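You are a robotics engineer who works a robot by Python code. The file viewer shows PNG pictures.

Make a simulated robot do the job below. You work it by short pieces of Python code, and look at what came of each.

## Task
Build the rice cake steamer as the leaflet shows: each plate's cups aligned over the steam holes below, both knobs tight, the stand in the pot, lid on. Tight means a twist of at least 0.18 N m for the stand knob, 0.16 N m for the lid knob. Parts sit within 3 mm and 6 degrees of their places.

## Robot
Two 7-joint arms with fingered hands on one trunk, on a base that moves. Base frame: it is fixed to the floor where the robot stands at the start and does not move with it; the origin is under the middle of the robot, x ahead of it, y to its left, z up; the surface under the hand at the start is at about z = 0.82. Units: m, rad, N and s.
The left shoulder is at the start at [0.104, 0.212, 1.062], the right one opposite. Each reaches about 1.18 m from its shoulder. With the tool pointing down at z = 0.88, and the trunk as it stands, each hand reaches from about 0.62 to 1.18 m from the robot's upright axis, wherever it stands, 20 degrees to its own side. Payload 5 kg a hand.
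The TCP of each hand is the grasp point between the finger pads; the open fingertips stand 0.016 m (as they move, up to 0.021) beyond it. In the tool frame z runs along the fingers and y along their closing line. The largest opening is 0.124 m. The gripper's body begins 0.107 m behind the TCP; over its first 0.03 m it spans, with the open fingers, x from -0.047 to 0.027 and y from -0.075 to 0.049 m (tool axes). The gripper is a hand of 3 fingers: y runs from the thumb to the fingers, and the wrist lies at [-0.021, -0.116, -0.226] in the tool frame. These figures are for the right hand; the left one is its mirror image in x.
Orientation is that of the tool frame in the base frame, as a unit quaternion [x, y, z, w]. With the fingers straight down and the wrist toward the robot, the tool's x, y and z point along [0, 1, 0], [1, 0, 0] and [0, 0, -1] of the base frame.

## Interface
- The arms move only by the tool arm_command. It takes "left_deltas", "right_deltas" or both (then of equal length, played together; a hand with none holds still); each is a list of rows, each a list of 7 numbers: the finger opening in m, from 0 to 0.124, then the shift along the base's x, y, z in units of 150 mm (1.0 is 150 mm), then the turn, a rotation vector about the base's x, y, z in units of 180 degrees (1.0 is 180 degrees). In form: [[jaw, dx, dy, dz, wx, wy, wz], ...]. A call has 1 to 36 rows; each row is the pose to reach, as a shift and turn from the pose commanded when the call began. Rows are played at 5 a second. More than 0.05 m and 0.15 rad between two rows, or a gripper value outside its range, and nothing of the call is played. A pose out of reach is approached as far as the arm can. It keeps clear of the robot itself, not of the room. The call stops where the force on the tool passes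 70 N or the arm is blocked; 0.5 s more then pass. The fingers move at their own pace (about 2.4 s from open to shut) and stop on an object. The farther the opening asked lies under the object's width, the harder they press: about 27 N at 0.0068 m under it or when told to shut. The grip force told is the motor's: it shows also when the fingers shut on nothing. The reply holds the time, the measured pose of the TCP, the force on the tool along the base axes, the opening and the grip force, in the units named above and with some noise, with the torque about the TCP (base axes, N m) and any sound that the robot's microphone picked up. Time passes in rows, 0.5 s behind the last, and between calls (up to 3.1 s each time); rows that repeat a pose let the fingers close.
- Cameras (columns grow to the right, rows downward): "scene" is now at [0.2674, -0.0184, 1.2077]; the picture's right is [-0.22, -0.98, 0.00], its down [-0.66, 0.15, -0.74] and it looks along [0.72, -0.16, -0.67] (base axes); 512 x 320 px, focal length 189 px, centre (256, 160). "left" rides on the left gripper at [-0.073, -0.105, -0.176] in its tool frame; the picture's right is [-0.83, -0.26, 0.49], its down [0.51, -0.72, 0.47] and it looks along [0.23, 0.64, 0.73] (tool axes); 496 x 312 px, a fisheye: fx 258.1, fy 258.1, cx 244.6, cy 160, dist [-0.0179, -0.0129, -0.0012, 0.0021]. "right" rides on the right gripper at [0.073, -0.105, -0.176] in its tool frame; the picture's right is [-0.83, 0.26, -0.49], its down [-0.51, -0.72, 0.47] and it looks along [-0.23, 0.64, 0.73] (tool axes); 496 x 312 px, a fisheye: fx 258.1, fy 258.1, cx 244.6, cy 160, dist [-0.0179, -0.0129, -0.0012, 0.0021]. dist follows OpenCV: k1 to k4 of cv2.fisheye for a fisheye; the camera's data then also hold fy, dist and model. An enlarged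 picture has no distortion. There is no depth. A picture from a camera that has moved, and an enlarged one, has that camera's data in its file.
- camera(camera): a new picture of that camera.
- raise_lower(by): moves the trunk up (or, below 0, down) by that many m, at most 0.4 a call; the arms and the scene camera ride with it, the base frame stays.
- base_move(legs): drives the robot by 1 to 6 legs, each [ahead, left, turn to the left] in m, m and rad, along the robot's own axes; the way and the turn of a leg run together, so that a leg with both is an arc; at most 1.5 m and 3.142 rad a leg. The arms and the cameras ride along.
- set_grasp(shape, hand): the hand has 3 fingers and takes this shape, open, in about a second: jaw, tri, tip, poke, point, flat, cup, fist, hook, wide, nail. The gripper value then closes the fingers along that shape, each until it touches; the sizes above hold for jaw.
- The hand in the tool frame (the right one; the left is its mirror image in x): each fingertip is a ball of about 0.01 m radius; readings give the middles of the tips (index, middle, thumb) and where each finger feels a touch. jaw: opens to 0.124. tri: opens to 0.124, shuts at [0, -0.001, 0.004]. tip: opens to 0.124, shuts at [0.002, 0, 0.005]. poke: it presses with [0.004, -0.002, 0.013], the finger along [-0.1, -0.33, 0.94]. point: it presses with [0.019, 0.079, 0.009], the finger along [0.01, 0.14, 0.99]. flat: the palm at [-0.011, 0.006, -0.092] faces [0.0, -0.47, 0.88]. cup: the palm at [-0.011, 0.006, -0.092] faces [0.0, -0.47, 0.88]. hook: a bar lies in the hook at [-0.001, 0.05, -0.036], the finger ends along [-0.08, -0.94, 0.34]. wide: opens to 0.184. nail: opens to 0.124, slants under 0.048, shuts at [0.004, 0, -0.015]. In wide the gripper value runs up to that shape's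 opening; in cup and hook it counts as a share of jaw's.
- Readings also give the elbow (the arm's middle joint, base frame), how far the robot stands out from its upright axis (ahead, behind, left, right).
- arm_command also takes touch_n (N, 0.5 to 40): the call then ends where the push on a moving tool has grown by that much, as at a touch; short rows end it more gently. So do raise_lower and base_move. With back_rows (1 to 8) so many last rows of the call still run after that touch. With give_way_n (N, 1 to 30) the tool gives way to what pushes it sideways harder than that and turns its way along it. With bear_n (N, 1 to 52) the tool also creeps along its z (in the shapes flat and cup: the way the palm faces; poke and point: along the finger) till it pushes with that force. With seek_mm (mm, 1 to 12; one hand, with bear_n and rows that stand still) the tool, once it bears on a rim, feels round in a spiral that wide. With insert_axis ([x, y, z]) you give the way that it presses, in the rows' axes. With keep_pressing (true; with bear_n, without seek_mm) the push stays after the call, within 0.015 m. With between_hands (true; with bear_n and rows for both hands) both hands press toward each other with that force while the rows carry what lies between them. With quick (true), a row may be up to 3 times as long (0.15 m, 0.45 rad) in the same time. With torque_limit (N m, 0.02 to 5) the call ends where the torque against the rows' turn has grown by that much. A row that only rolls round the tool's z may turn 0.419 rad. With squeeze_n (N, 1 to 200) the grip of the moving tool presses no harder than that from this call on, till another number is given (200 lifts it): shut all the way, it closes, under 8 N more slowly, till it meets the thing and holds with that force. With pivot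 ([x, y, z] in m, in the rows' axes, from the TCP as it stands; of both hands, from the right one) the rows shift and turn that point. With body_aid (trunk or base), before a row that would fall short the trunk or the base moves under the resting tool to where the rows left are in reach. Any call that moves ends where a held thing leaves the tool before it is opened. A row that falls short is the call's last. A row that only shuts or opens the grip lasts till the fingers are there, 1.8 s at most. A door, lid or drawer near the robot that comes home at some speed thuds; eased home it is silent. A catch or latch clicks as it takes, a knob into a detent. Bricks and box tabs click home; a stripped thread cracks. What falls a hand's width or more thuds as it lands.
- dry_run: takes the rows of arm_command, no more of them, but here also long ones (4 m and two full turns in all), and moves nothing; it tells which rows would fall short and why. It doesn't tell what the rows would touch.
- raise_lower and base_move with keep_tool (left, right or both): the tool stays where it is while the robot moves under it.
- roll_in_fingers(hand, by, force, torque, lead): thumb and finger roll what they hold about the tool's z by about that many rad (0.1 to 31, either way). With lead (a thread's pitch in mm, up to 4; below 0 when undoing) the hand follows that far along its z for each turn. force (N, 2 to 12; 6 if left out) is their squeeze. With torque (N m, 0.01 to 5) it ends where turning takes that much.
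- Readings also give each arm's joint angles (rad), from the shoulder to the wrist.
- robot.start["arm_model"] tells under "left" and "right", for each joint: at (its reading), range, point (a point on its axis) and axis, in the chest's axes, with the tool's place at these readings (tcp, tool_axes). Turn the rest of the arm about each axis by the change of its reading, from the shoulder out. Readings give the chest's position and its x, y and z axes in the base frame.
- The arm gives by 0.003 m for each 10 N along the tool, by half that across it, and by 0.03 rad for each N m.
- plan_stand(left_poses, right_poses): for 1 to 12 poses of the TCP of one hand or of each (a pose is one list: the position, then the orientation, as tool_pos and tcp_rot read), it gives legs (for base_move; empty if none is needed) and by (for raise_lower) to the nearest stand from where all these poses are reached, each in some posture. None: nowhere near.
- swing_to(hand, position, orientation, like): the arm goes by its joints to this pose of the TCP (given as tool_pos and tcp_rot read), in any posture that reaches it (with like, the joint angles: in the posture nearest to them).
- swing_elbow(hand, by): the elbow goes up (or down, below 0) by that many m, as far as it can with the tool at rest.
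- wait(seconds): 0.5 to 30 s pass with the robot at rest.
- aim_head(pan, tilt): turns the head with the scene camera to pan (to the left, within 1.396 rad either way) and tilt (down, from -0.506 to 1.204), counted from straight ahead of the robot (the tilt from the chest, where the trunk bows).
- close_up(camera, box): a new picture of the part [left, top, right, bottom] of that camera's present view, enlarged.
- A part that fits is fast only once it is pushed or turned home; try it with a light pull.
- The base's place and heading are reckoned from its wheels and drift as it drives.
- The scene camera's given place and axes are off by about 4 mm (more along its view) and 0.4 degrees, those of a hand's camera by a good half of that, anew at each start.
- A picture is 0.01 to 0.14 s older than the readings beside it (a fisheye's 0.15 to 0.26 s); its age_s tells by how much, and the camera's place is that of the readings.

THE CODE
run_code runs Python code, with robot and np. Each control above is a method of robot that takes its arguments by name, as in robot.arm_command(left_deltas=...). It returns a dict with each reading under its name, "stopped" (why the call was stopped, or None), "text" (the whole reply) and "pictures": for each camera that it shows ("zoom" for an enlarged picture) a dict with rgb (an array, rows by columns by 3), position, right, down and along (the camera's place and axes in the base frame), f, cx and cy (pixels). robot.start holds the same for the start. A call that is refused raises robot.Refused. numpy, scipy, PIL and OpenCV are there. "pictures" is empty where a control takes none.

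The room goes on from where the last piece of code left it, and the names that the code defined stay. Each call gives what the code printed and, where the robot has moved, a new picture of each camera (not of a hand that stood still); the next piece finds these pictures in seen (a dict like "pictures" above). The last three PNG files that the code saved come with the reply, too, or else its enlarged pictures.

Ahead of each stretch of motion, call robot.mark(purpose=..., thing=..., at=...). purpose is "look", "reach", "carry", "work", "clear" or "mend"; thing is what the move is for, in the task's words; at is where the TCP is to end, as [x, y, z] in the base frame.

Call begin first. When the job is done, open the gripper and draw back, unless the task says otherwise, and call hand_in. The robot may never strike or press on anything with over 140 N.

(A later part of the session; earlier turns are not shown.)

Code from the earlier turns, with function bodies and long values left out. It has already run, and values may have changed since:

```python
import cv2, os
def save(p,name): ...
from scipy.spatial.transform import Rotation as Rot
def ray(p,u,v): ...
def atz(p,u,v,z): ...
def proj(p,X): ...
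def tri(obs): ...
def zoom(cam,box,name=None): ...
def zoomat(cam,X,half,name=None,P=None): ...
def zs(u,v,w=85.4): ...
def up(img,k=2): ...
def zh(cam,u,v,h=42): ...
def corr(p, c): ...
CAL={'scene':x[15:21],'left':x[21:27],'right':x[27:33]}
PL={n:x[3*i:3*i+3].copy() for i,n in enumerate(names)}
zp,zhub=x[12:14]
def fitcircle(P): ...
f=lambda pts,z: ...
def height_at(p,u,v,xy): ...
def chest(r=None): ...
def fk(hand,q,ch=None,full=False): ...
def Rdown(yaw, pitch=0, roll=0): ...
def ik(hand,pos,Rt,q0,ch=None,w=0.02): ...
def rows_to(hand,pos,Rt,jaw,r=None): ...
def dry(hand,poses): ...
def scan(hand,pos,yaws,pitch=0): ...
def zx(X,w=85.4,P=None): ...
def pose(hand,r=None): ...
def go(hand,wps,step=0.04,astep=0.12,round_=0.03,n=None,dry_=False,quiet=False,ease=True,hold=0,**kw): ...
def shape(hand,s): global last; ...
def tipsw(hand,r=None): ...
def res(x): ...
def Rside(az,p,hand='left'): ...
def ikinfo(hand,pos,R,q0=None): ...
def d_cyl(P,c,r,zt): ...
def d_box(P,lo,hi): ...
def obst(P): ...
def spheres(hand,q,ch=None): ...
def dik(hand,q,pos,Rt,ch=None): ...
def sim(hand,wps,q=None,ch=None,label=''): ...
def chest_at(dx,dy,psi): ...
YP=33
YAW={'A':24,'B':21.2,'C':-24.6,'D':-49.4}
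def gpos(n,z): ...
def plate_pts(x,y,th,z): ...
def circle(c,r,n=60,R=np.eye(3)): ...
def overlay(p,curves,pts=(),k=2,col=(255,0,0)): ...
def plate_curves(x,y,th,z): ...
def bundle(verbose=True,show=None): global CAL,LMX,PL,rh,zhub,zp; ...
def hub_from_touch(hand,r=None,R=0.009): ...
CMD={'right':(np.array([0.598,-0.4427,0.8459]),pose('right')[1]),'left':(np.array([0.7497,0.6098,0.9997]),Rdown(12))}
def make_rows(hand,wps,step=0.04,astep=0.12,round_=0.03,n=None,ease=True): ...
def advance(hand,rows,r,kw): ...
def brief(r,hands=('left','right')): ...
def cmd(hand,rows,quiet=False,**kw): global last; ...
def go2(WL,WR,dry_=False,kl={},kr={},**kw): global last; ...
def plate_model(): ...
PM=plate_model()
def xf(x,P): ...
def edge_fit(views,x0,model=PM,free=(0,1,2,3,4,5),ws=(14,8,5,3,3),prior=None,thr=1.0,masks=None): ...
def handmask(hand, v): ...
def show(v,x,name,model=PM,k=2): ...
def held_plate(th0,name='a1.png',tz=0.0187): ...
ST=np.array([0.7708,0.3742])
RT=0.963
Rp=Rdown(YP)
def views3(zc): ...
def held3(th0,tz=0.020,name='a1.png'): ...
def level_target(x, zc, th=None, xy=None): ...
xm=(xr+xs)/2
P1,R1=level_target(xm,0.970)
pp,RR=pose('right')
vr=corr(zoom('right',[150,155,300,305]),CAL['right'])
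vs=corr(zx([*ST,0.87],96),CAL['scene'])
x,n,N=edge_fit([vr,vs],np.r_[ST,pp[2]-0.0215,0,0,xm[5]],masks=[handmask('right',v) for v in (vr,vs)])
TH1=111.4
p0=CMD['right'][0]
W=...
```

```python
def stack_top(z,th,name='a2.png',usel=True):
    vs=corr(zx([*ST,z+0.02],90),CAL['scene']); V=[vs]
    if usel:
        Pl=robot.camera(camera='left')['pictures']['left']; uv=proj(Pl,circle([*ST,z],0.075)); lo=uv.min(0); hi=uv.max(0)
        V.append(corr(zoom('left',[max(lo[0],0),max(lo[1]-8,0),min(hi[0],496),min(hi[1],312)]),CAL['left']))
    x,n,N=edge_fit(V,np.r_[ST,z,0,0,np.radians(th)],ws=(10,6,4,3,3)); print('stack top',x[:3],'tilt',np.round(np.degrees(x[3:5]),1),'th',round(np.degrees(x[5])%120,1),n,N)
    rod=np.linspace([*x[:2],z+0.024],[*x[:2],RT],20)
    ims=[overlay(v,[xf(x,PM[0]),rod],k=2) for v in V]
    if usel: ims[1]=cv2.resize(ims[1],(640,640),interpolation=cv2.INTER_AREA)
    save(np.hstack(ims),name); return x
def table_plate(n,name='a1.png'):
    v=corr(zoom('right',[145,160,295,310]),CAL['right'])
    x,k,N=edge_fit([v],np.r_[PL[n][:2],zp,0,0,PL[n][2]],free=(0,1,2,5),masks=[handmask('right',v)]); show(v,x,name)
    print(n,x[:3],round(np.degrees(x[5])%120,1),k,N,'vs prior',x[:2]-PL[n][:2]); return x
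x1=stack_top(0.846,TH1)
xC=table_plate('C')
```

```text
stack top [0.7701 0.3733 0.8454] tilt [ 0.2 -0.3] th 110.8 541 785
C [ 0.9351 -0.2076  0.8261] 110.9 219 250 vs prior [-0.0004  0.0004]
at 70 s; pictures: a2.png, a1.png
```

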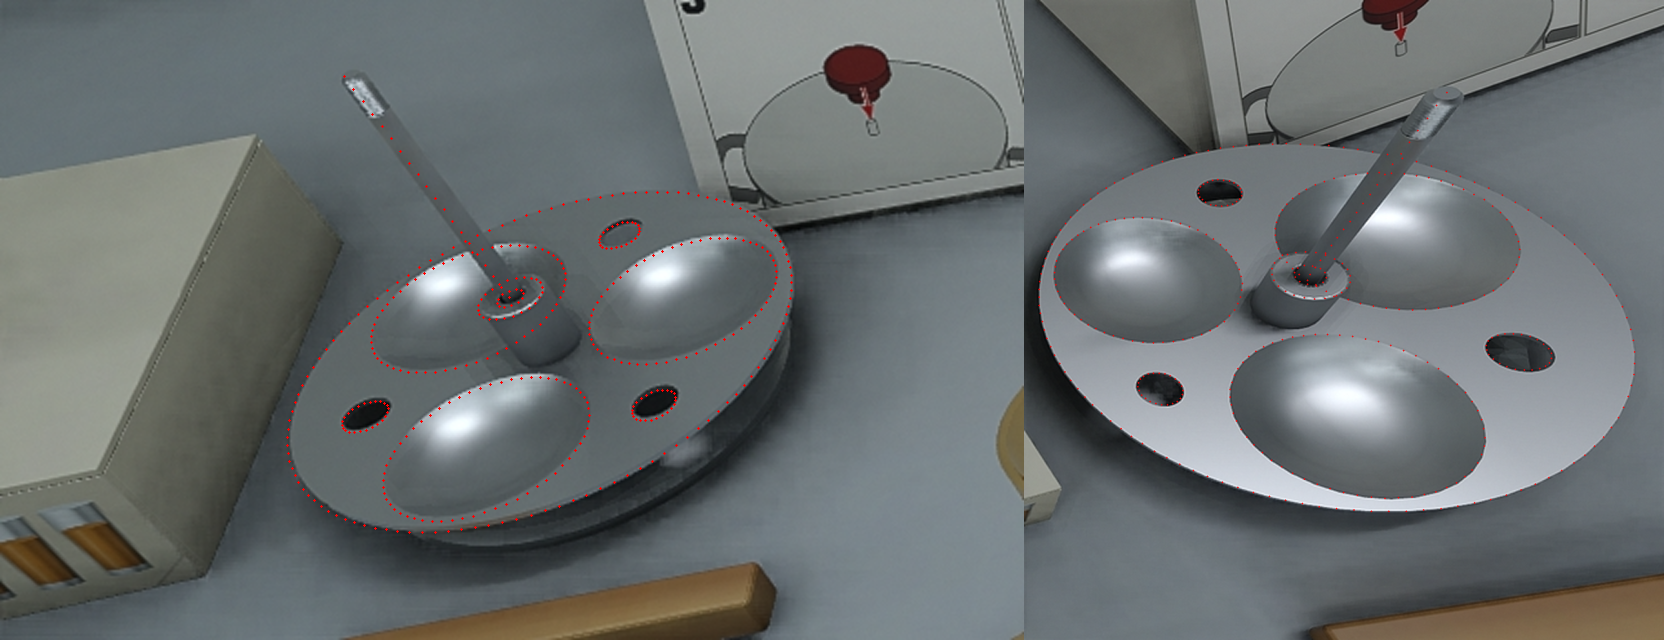

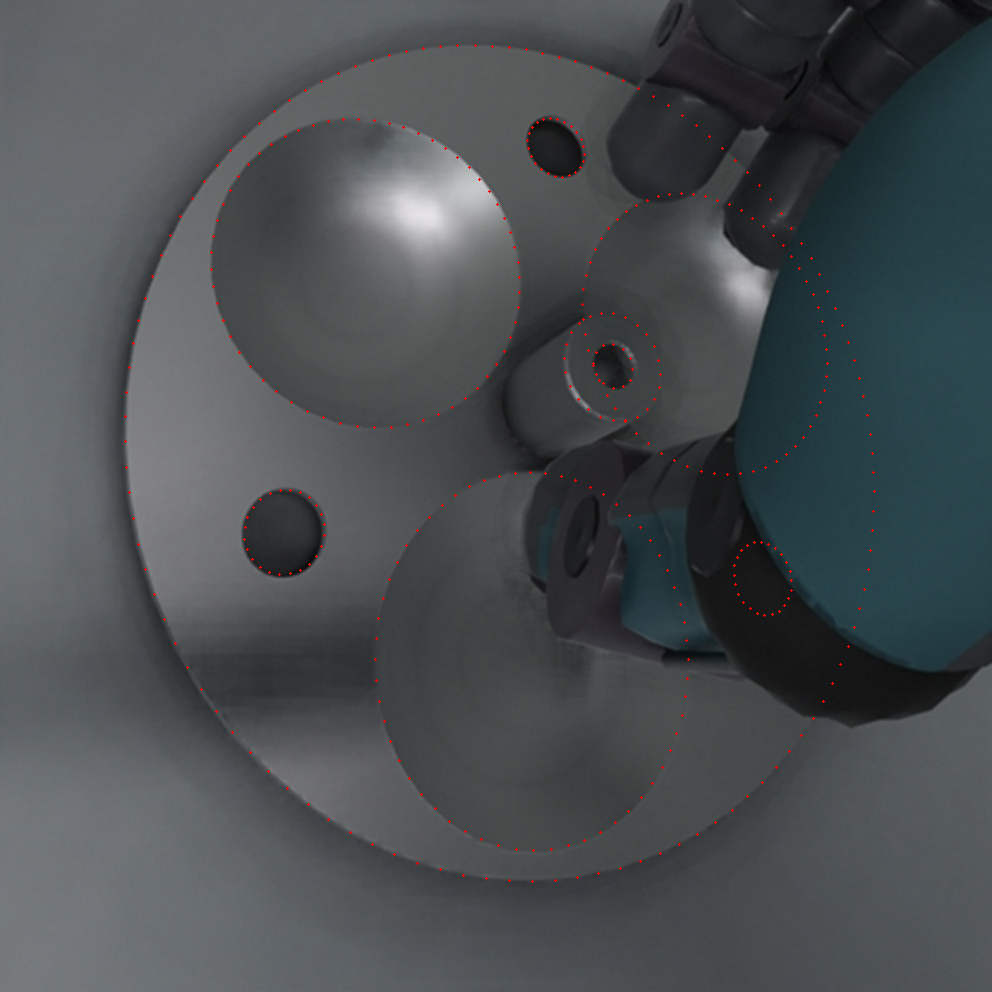

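```python
def grip_plate(n,x,sq=10):
    R=Rdown(YAW[n]); tg=np.r_[x[:2],0.8482]-R@np.array([-0.0008,0,0])
    r=go('right',[(tg,R,0.027)],n=6,quiet=True)
    e=pose('right')[0]-tg; print('err',np.round(e*1000,1))
    r=cmd('right',[[0.0,0,0,0,0,0,0]]*2,squeeze_n=sq)
    c,a=hub_from_touch('right'); print(c,a)
    a=np.sort(a); gaps=np.diff(np.r_[a,a[0]+360]); return gaps.max()<160
ok=grip_plate('C',xC)
if ok:
    robot.mark(purpose='carry',thing='second plate',at=[0.77,0.373,0.894])
    p0=CMD['right'][0]
    Rp=Rdown(YP); tg=np.r_[ST,RT+0.021+0.014]-Rp@np.array([0.0002,0.0003,0])
    W=[(p0+[-0.005,0,0.08],None,0.0),([0.80,-0.17,1.0],Rdown(-8)),([0.765,0.08,1.025],Rdown(16)),([tg[0]-0.002,tg[1]-0.02,1.02],Rp),(tg,Rp)]
    go('right',W,step=0.034,round_=0.03,dry_=True)
    r=go('right',W,step=0.034,round_=0.03)
    xr,xs,xa=held3(xC[5]+np.radians(YP-YAW['C']))
```

```text
err [-0.7 -0.3 -0.7]
t 73.1 stopped: None
right [ 0.9348 -0.207   0.8476] err [-0.7 -0.1 -0.6] yaw/tilts [-27.5   0.1  -0.3] F [0.3, 0.1, 0.1] T [-0.01, -0.02, 0.02] w 0.0099 g 6.5
   tips [[0.0087, 0.0121, 0.0046], [-0.015, 0.0124, 0.0038], [-0.0005, -0.0168, 0.0032]] q [1.895, 0.597, -1.58, 1.361, -2.339, 1.274, -1.747] elbow [0.4857, -0.4522, 1.1397]
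  > left_mean force: [0.07, 0.04, -0.28]
  > left_touch: [[-0.0052, 0.0117, 0.0039], [0.0109, 0.0123, 0.0041], [0.0002, -0.0141, 0.0027]]
  > right_mean force: [0.07, 0.09, 0.17]
  > right_touch: [[0.0036, 0.0074, 0.0059], [-0.0098, 0.0063, 0.0037], [-0.0024, -0.0082, 0.0024]]
  > right joints allow a turn about the tool's z of: [1.571, -0.873]
[-0.0026  0.0008] [ 47. 143. -89.]
27 rows: every row is in reach
right fingertips at the last pose, as now bent (base frame): [[0.775, 0.388, 0.992], [0.788, 0.368, 0.993], [0.756, 0.365, 0.994]]
t 78.9 stopped: None
right [0.769  0.3742 0.9978] err [-1.7  0.3 -0.2] yaw/tilts [33.2  0.1 -0.2] F [0.3, 0.0, -1.1] T [-0.02, -0.05, 0.01] w 0.0079 g 10.5
   tips [[0.0083, 0.0111, 0.0046], [-0.0158, 0.0121, 0.0051], [-0.0004, -0.0157, 0.0026]] q [2.065, -0.101, -1.529, 1.243, -2.07, 1.157, -2.286] elbow [0.5487, -0.1277, 1.2064]
  > left_touch: [[-0.0048, 0.0121, 0.004], [0.0105, 0.012, 0.0042], [-0.0005, -0.0144, 0.0032]]
  > right_touch: [[0.0031, 0.0063, 0.0048], [-0.0112, 0.0062, 0.004], [-0.002, -0.0071, 0.0028]]
  > right joints allow a turn about the tool's z of: [1.047, -0.524]
right [0.7706 0.3731 0.9768] tilt [-4.2  1.9] th 49.0 154 202 tool [-0.0017  0.0008  0.021 ] vs rod mm [-0.2 -1.1]
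scene+left [0.7717 0.3719 0.9776] tilt [-4.1  1.8] th 48.8 357 492 tool [-0.0033  0.0011  0.0202] vs rod mm [ 0.9 -2.3]
all [0.7706 0.3726 0.9779] tilt [-4.2  1.7] th 48.6 327 650 tool [-0.0021  0.0005  0.0199] vs rod mm [-0.2 -1.6]
at 79 s; pictures: scene, right, a1.png, a2.png, a3.png
```

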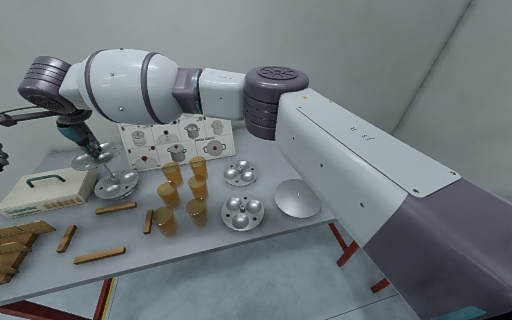

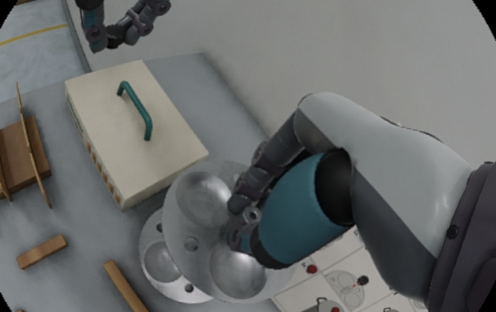

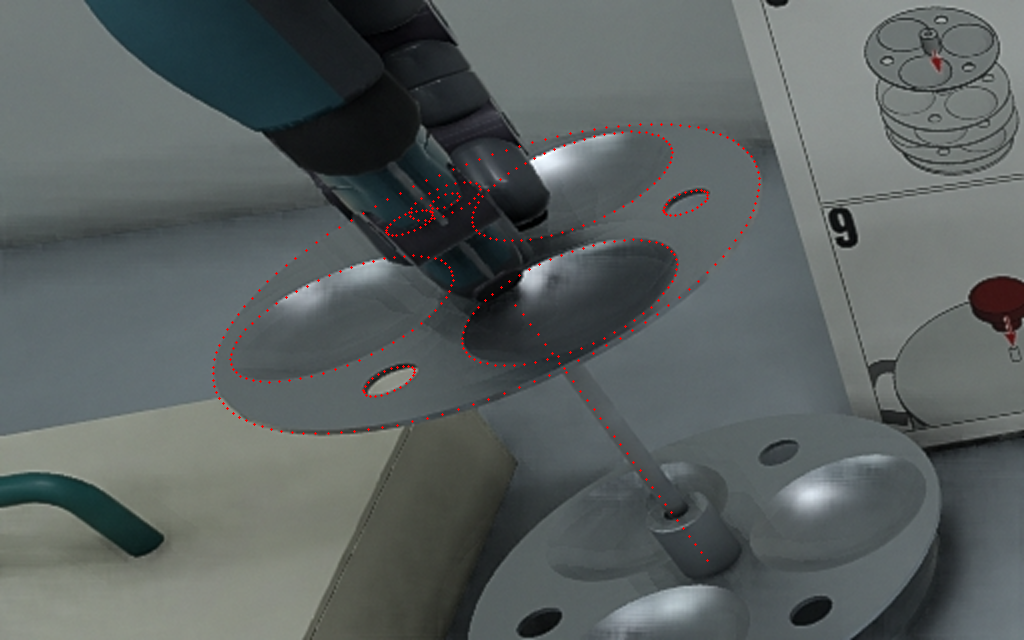

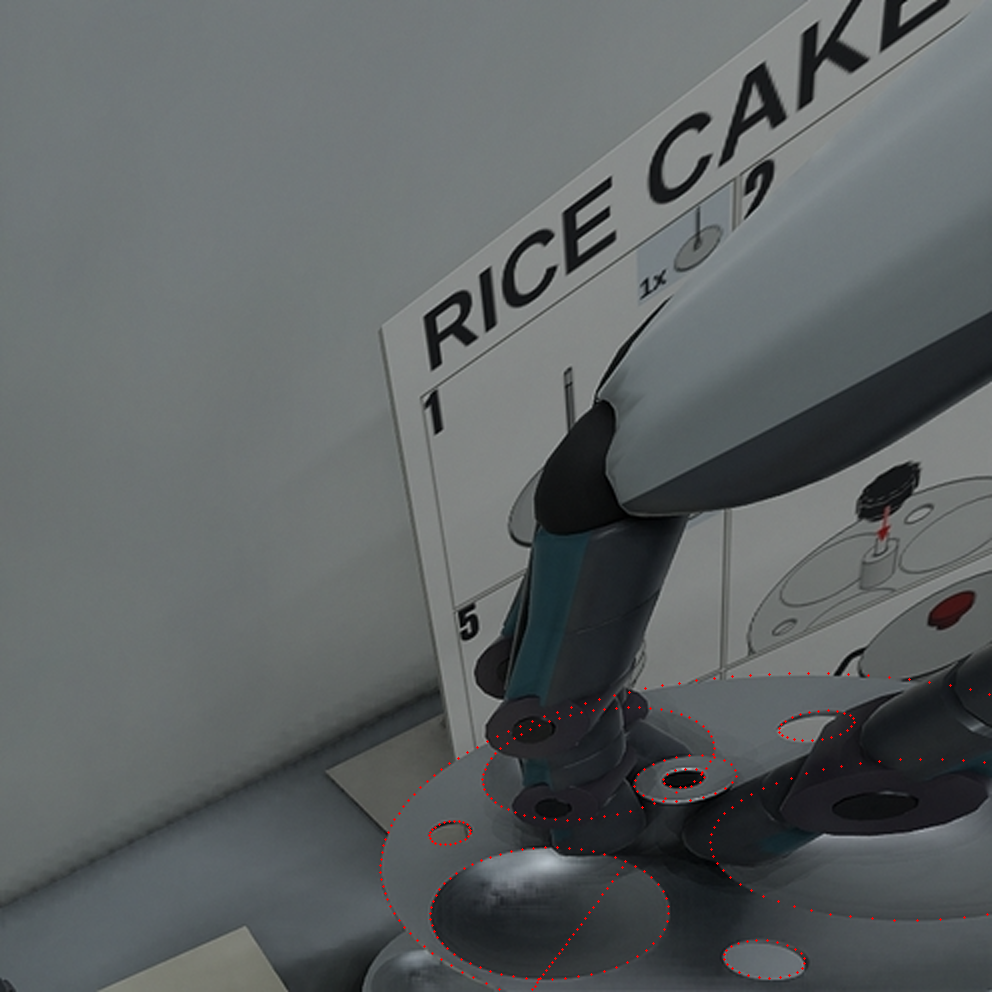

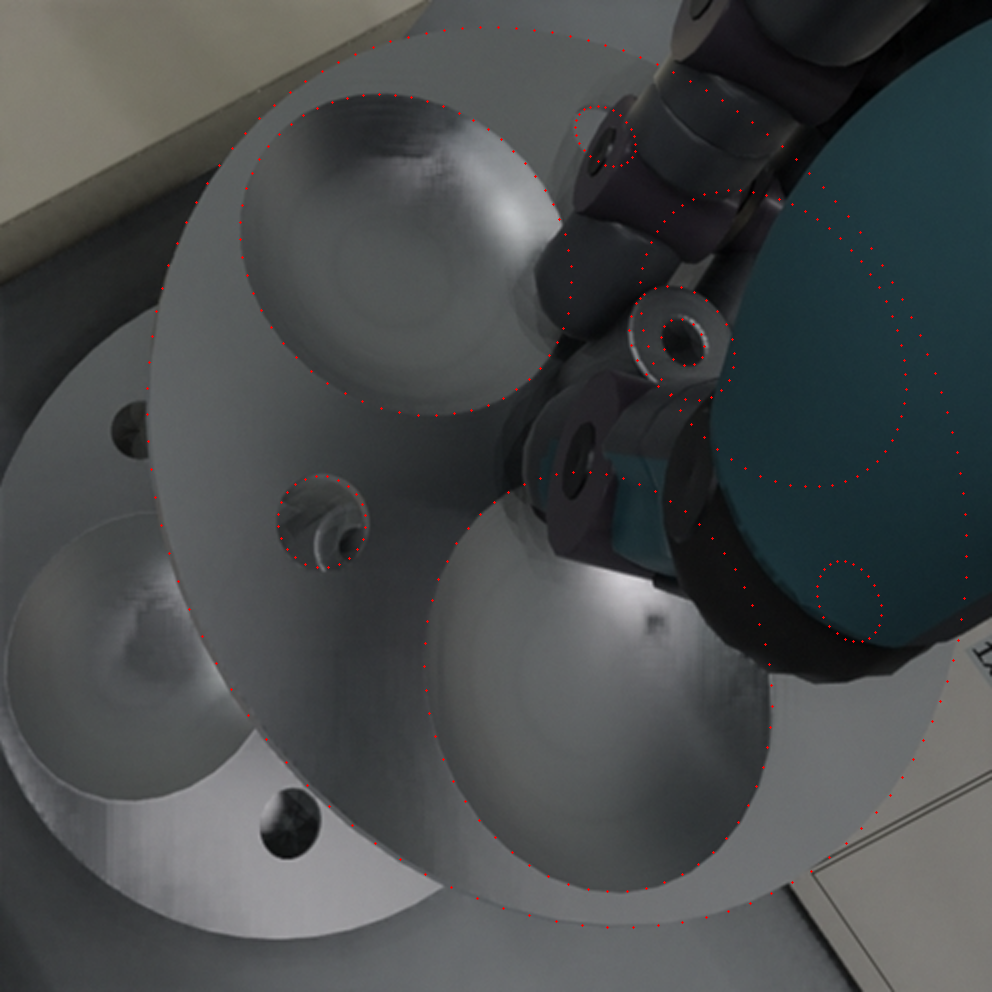

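```python
ST=np.array([0.7707,0.3731]); TH1=111.0
def thread_plate(xm,th,zseat):
    P1,R1=level_target(xm,0.970,th)
    r=go('right',[(P1,R1)],n=5,quiet=True)
    r=go('right',[(P1-[0,0,0.022],R1)],step=0.003,ease=False,touch_n=3,quiet=True)
    if r['stopped']: return None
    r=go('right',[(P1+[0,0,zseat+0.004-0.970],R1),(P1+[0,0,zseat-0.006-0.970],R1)],step=0.005,round_=0,ease=False,touch_n=3,quiet=True)
    return P1,R1
def check_held(th):
    pp,RR=pose('right')
    vr=corr(zoom('right',[150,155,300,305]),CAL['right']); vs=corr(zx([*ST,pp[2]-0.01],96),CAL['scene'])
    x,n,N=edge_fit([vr,vs],np.r_[ST,pp[2]-0.021,0,0,np.radians(th)],masks=[handmask('right',v) for v in (vr,vs)]); print(x[:3],np.degrees(x[3:5]),np.degrees(x[5])%120,n,N)
    show(vr,x,'a1.png'); show(vs,x,'a2.png'); return x
out=thread_plate((xr+xs)/2,TH1+60,0.8457+0.026)
x=check_held(TH1+60)
```

```text
t 86.1 stopped: stopped in row 17 (right hand): the force on the tool changed by as much as was asked; the commanded pose now lies on the row's line, as far along as the tool got
right [0.7666 0.3753 0.8918] err [0. 0. 0.] yaw/tilts [35.4 -1.5  4. ] F [0.0, 0.3, 0.8] T [-0.01, -0.01, 0.03] w 0.0064 g 9.9
   tips [[0.008, 0.0093, 0.0041], [-0.0158, 0.0121, 0.0051], [-0.0003, -0.016, 0.0046]] q [1.934, -0.059, -1.606, 1.283, -2.22, 0.983, -2.22] elbow [0.5462, -0.1474, 1.144]
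  > left_touch: [[-0.0049, 0.0121, 0.0045], [0.0111, 0.0131, 0.0036], [0.0007, -0.0139, 0.0024]]
  > right_touch: [[0.0023, 0.0048, 0.0036], [-0.0117, 0.0057, 0.0046], [-0.0023, -0.0082, 0.0044]]
  > right joints allow a turn about the tool's z of: [1.222, -0.524]
  > stopped in row 17 (right hand): the force on the tool changed by as much as was asked; the commanded pose now lies on the row's line, as far along as the tool got
[0.7714 0.3717 0.8726] [ 0.9827 -0.6299] 51.43155684259284 364 448
at 86 s; pictures: scene, right, a1.png, a2.png
```

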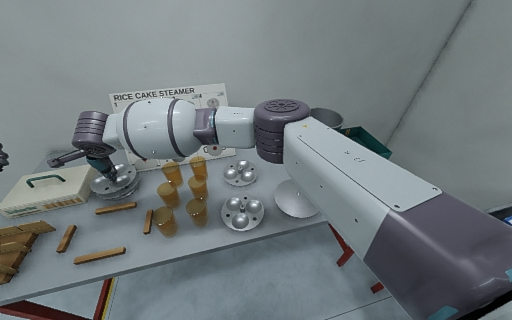

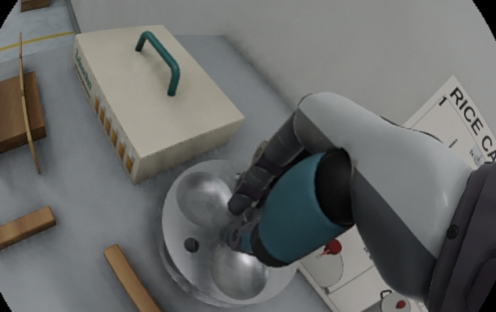

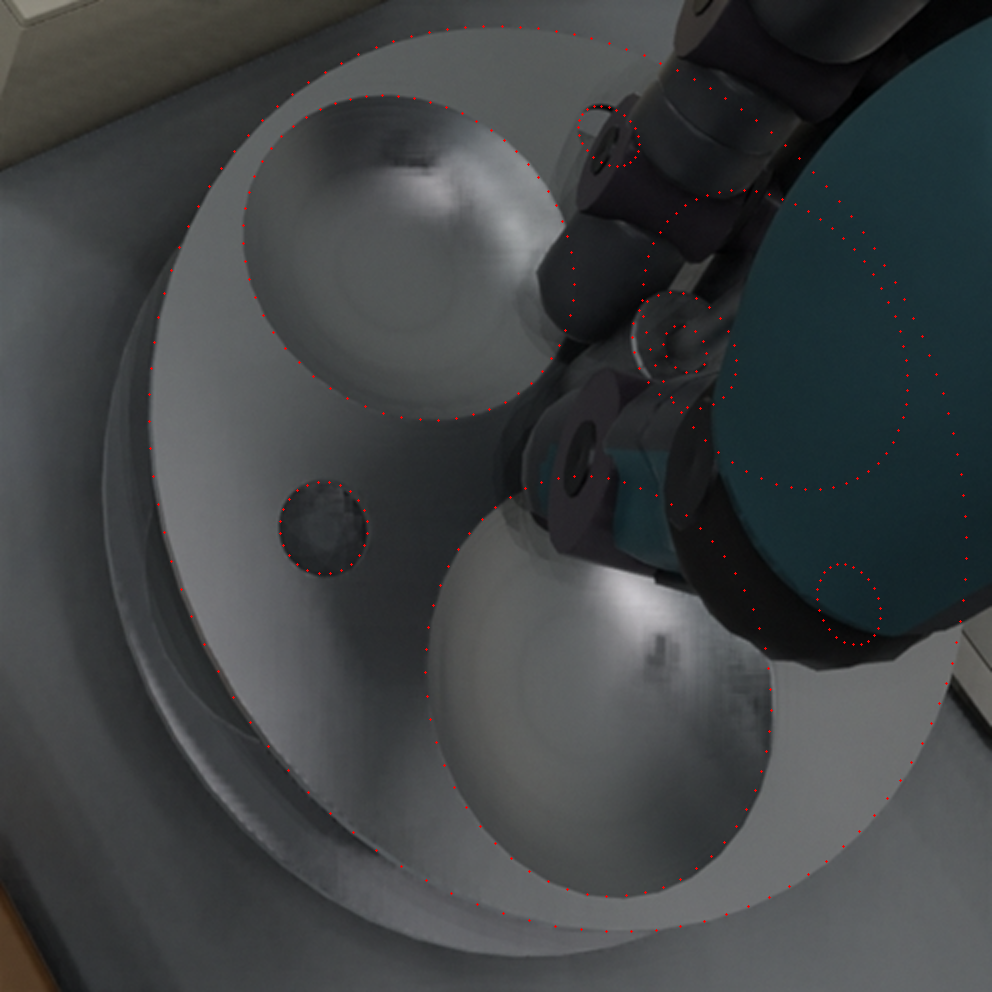

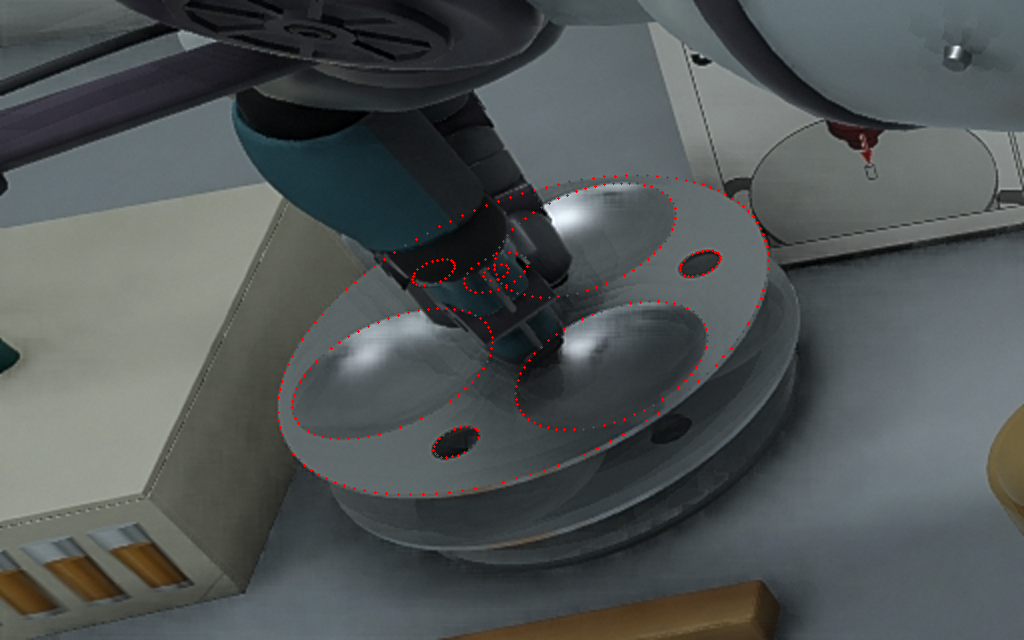

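```python
YAW['A']=20.0
robot.mark(purpose='clear',thing='second plate',at=[0.767,0.375,1.0])
r=cmd('right',[[0.04,0,0,0,0,0,0]],quiet=True)
p0,R1=CMD['right']
robot.mark(purpose='reach',thing='third plate',at=[float(v) for v in gpos('A',0.8485)])
W=[(p0+[0,0,0.07],R1,0.045),(p0+[0,0,0.13],Rp,0.045),([0.66,0.10,1.01],Rdown(26)),(gpos('A',0.95),Rdown(YAW['A']),0.04),(gpos('A',0.875),Rdown(YAW['A']),0.04)]
sim('right',W)
rows=make_rows('right',W,round_=0.025); t=robot.dry_run(right_deltas=rows)['text']; print(t)
if 'every row is in reach' in t:
    r=cmd('right',rows)
    x2=stack_top(0.872,51.4)
    xA=table_plate('A')
```

```text
[0.767 0.375 0.962] err 0.0000 dq 0.03 margin 0.34 j1 elbow [ 0.55 -0.15  1.18] q [ 2.01 -0.06 -1.55  1.31 -2.15  1.05 -2.25] {}
 [0.767 0.375 1.022] err 0.0000 dq 0.04 margin 0.30 j1 elbow [ 0.55 -0.13  1.22] q [ 2.1  -0.1  -1.52  1.25 -2.05  1.18 -2.28] {}
 [0.66 0.1  1.01] err 0.0000 dq 0.10 margin 0.37 j1 elbow [ 0.51 -0.41  1.22] q [ 2.09  0.5  -1.53  2.04 -2.12  1.31 -1.99] {}
 [ 0.569 -0.051  0.95 ] err 0.0000 dq 0.06 margin 0.12 j3 elbow [ 0.42 -0.55  1.19] q [ 2.    0.86 -1.59  2.39 -2.27  1.33 -1.87] {}
 [ 0.569 -0.051  0.875] err 0.0000 dq 0.06 margin 0.13 j3 elbow [ 0.41 -0.55  1.15] q [ 1.89  0.85 -1.67  2.36 -2.45  1.27 -1.84] {}
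every row is in reach
right fingertips at the last pose, as now bent (base frame): [[0.594, -0.036, 0.871], [0.604, -0.058, 0.87], [0.539, -0.064, 0.871]]
t 92.3 stopped: None
right [ 0.568  -0.0549  0.874 ] err [-1.3 -3.8 -1. ] yaw/tilts [19.8 -0.2 -0.3] F [-0.3, 0.2, -0.5] T [-0.01, 0.0, 0.01] w 0.0401 g 0.1
   tips [[0.0079, 0.0304, 0.0051], [-0.0166, 0.0294, 0.0049], [0.0, -0.033, 0.0048]] q [1.878, 0.859, -1.667, 2.361, -2.463, 1.276, -1.85] elbow [0.41, -0.5513, 1.144]
  > left_touch: [[-0.0042, 0.0113, 0.0042], [0.0106, 0.0138, 0.0044], [0.0007, -0.0135, 0.0018]]
  > right joints allow a turn about the tool's z of: [5.236, -0.873]
stack top [0.7705 0.3725 0.8716] tilt [ 0.1 -0.2] th 51.2 464 738
A [ 0.5705 -0.0527  0.8257] 99.4 216 261 vs prior [ 0.0007 -0.0002]
at 92 s; pictures: scene, right, a2.png, a1.png
```

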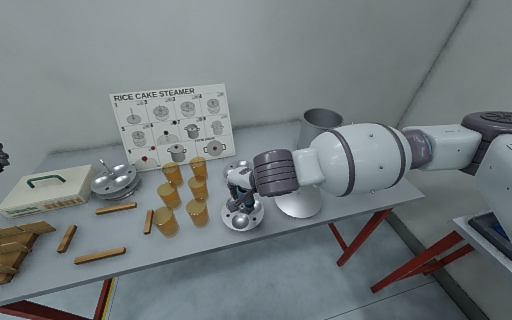

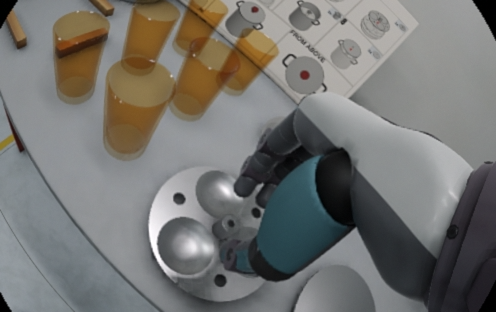

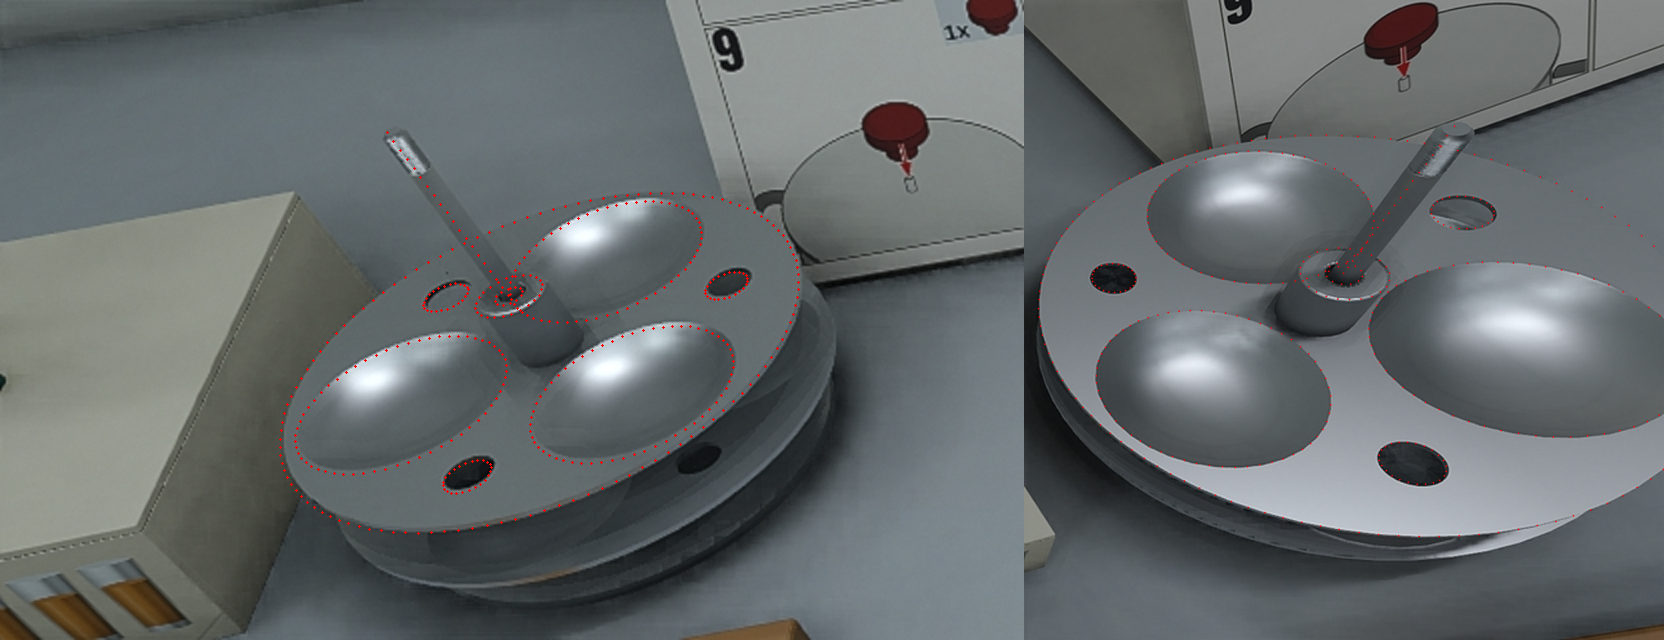

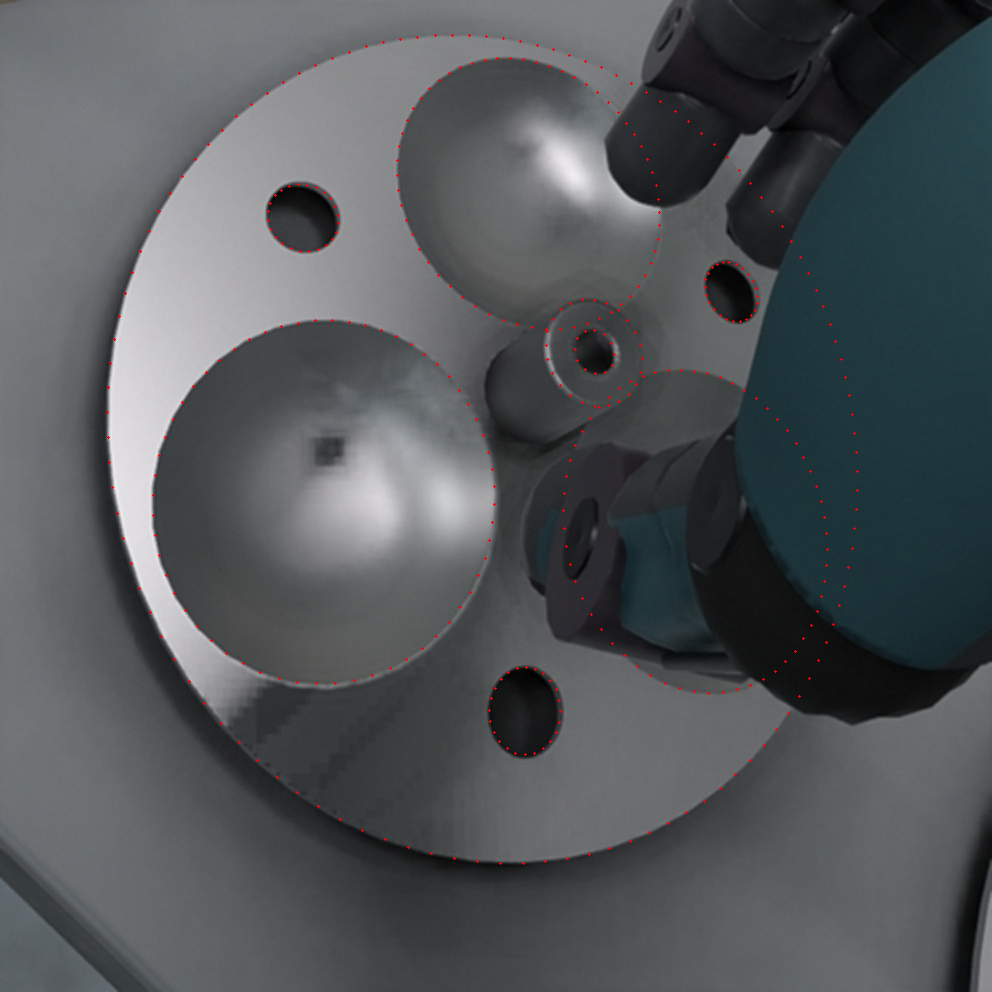

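```python
ST=np.array([0.7707,0.3719])
def settle(hand,tg,tol=0.0012,n=2):
    e=pose(hand)[0]-tg; print('err',np.round(e*1000,1))
    if np.linalg.norm(e)>tol:
        go(hand,[(CMD[hand][0]-e*0.8,None)],n=n,ease=False,quiet=True); e=pose(hand)[0]-tg; print('err after',np.round(e*1000,1))
def grip_plate(n,x,sq=10):
    R=Rdown(YAW[n]); tg=np.r_[x[:2],0.8484]-R@np.array([-0.0008,0,0])
    e0=pose('right')[0]-CMD['right'][0]
    r=go('right',[(tg-0.4*e0*[1,1,0],R,0.027)],n=6,quiet=True)
    settle('right',tg,0.0017)
    r=cmd('right',[[0.0,0,0,0,0,0,0]]*2,squeeze_n=sq)
    c,a=hub_from_touch('right'); print(c,a)
    a=np.sort(a); gaps=np.diff(np.r_[a,a[0]+360]); return gaps.max()<160
def hover_pose():
    R=Rot.from_rotvec(np.radians([3.2,-2.2,0])).as_matrix()@Rdown(YP)
    return np.r_[ST,RT+0.014]-R@np.array([-0.0017,0.0008,0.0208]),R
ok=grip_plate('A',xA)
if ok:
    robot.mark(purpose='carry',thing='third plate',at=[0.77,0.372,0.92])
    p0=CMD['right'][0]; tg,Rp=hover_pose()
    W=[(p0+[0,0,0.09],None,0.0),([0.61,0.03,1.02],Rdown(24)),([tg[0]-0.01,tg[1]-0.02,1.022],Rp),(tg,Rp)]
    rows=make_rows('right',W,step=0.034,round_=0.025); t=robot.dry_run(right_deltas=rows)['text']; print(t)
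    if 'every row is in reach' in t:
        r=cmd('right',rows)
        xr,xs,xa=held3(xA[5]+np.radians(YP-YAW['A']-1.5))
```

```text
err [ 1.8 -1.3 -0.4]
err after [-2.   0.3  1.4]
t 96.3 stopped: None
right [ 0.5682 -0.0516  0.8499] err [-1.1 -2.2  1.2] yaw/tilts [19.9 -0.2 -0.3] F [-0.6, -0.4, 0.7] T [-0.03, -0.03, -0.02] w 0.0085 g 4.6
   tips [[0.009, 0.0114, 0.0054], [-0.0156, 0.0089, 0.0044], [-0.0001, -0.0187, 0.0045]] q [1.836, 0.846, -1.684, 2.339, -2.52, 1.258, -1.841] elbow [0.4099, -0.5482, 1.1282]
  > left_mean force: [0.05, -0.12, -0.03]
  > left_touch: [[-0.0043, 0.0126, 0.0035], [0.0114, 0.0133, 0.0032], [0.0007, -0.0142, 0.0019]]
  > right_mean force: [-0.14, 0.1, 0.18]
  > right_touch: [[0.0054, 0.006, 0.0054], -, [0.0009, -0.0103, 0.0042]]
  > right joints allow a turn about the tool's z of: [5.236, -0.873]
Traceback (most recent call last):
  File "code54", line 18, in <module>
    ok=grip_plate('A',xA)
  File "code54", line 13, in grip_plate
    c,a=hub_from_touch('right'); print(c,a)
        ~~~~~~~~~~~~~~^^^^^^^^^
  File "code40", line 3, in hub_from_touch
    r=r or last; T=np.array(r[hand+'_touch'],float)[:,:2]
                   ~~~~~~~~^^^^^^^^^^^^^^^^^^^^^^^^
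ValueError: setting an array element with a sequence. The requested array has an inhomogeneous shape after 1 dimensions. The detected shape was (3,) + inhomogeneous part.
at 96 s; pictures: scene, right
```

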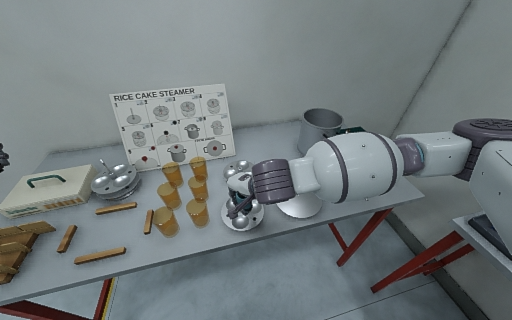

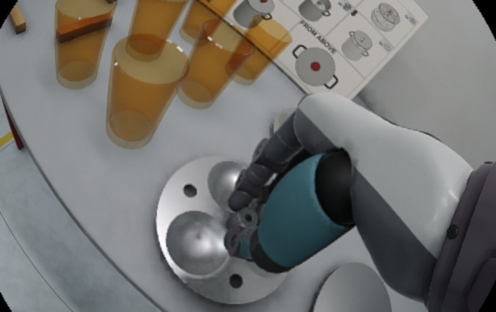

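```python
last=robot.wait(seconds=0.5); brief(last,('right',)); print(last['right_touch'])
try: print(hub_from_touch('right'))
except Exception as e: print('no three touches')
```

```text
t 96.8 stopped: None
right [ 0.5682 -0.0516  0.8499] err [-1.1 -2.2  1.2] yaw/tilts [19.9 -0.2 -0.3] F [-0.9, 0.6, 0.7] T [0.02, 0.0, -0.04] w 0.0082 g 4.4
   tips [[0.009, 0.0114, 0.0054], [-0.0156, 0.0089, 0.0044], [-0.0001, -0.0187, 0.0045]] q [1.836, 0.846, -1.684, 2.339, -2.52, 1.258, -1.841] elbow [0.4099, -0.5482, 1.1282]
  > left_mean force: [-0.02, 0.38, -0.12]
  > left_touch: [[-0.0049, 0.0117, 0.0042], [0.0112, 0.0135, 0.0043], [0.0011, -0.0139, 0.0023]]
  > right_mean force: [-0.22, 0.09, 0.11]
  > right_touch: [[0.0051, 0.0054, 0.0047], -, [0.0003, -0.0098, 0.0037]]
[[0.0051, 0.0054, 0.0047], None, [0.0003, -0.0098, 0.0037]]
no three touches
at 97 s; pictures: scene
```

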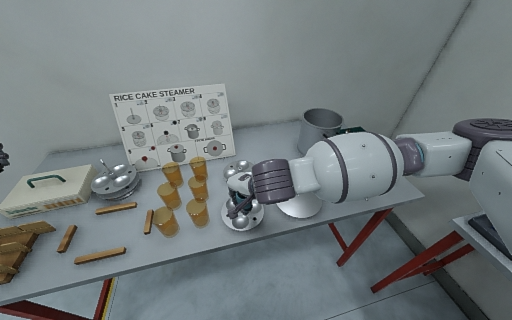

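```python
robot.mark(purpose='carry',thing='third plate',at=[0.77,0.372,0.92])
p0=CMD['right'][0]
r=go('right',[(p0+[0,0,0.012],None,0.0)],n=4,squeeze_n=12)
def three(hand):
    T=last.get(hand+'_touch')
    if not T or any(t is None for t in T): return False
    c,a=hub_from_touch(hand); print(c,a); a=np.sort(a); return np.diff(np.r_[a,a[0]+360]).max()<165
if three('right'):
    tg,Rp=hover_pose()
    W=[(p0+[0,0,0.09],None,0.0),([0.61,0.03,1.02],Rdown(24)),([tg[0]-0.01,tg[1]-0.02,1.022],Rp),(tg,Rp)]
    rows=make_rows('right',W,step=0.034,round_=0.025); t=robot.dry_run(right_deltas=rows)['text']; print(t)
    if 'every row is in reach' in t:
        r=cmd('right',rows)
        xr,xs,xa=held3(xA[5]+np.radians(YP-YAW['A']-1.5))
```

```text
t 98.1 stopped: None
right [ 0.5703 -0.0519  0.8603] err [ 1.  -2.5 -0.4] yaw/tilts [19.9 -0.2 -0.3] F [0.4, -0.2, -1.5] T [-0.02, 0.02, 0.02] w 0.0058 g 12.0
   tips [[0.0089, 0.0117, 0.0055], [-0.0161, 0.0064, 0.0041], [-0.0001, -0.0175, 0.0032]] q [1.852, 0.85, -1.674, 2.347, -2.496, 1.269, -1.847] elbow [0.4093, -0.5466, 1.1355]
  > left_touch: [[-0.0049, 0.0115, 0.0037], [0.0109, 0.0128, 0.0036], [0.001, -0.0146, 0.0014]]
  > right_touch: [[0.0051, 0.0057, 0.0049], [-0.0091, 0.0019, 0.0039], [0.0009, -0.0083, 0.0033]]
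  > right joints allow a turn about the tool's z of: [5.236, -0.873]
[-0.0009 -0.0001] [ 44. 166. -77.]
every row is in reach
right fingertips at the last pose, as now bent (base frame): [[0.774, 0.384, 0.992], [0.784, 0.36, 0.994], [0.755, 0.36, 0.993]]
t 102.8 stopped: None
right [0.7667 0.3679 0.9973] err [-1.6 -3.8 -0.4] yaw/tilts [32.8 -2.2  3.1] F [-0.3, 0.0, 0.3] T [0.0, 0.02, -0.03] w 0.0062 g 12.0
   tips [[0.0077, 0.0114, 0.0047], [-0.0152, 0.0066, 0.0041], [-0.0001, -0.0175, 0.0032]] q [2.049, -0.056, -1.539, 1.319, -2.138, 1.11, -2.21] elbow [0.553, -0.1502, 1.2018]
  > left_touch: [[-0.0048, 0.0121, 0.0039], [0.0111, 0.0133, 0.0041], [0.001, -0.0134, 0.0024]]
  > right_touch: [[0.005, 0.0056, 0.0042], [-0.0089, 0.0033, 0.0039], [0.0013, -0.0087, 0.0044]]
  > right joints allow a turn about the tool's z of: [1.222, -0.524]
right [0.7689 0.3715 0.9749] tilt [2.5 0. ] th 110.1 179 207 tool [0.0013 0.0024 0.0226] vs rod mm [-1.8 -0.4]
scene+left [0.7683 0.3699 0.9754] tilt [2.3 0.4] th 110.1 369 481 tool [0.0003 0.001  0.022 ] vs rod mm [-2.4 -2. ]
all [0.7688 0.371  0.9751] tilt [ 2.1 -0. ] th 109.6 382 665 tool [0.0009 0.002  0.0224] vs rod mm [-1.9 -0.9]
at 103 s; pictures: scene, right, a1.png, a2.png, a3.png
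```

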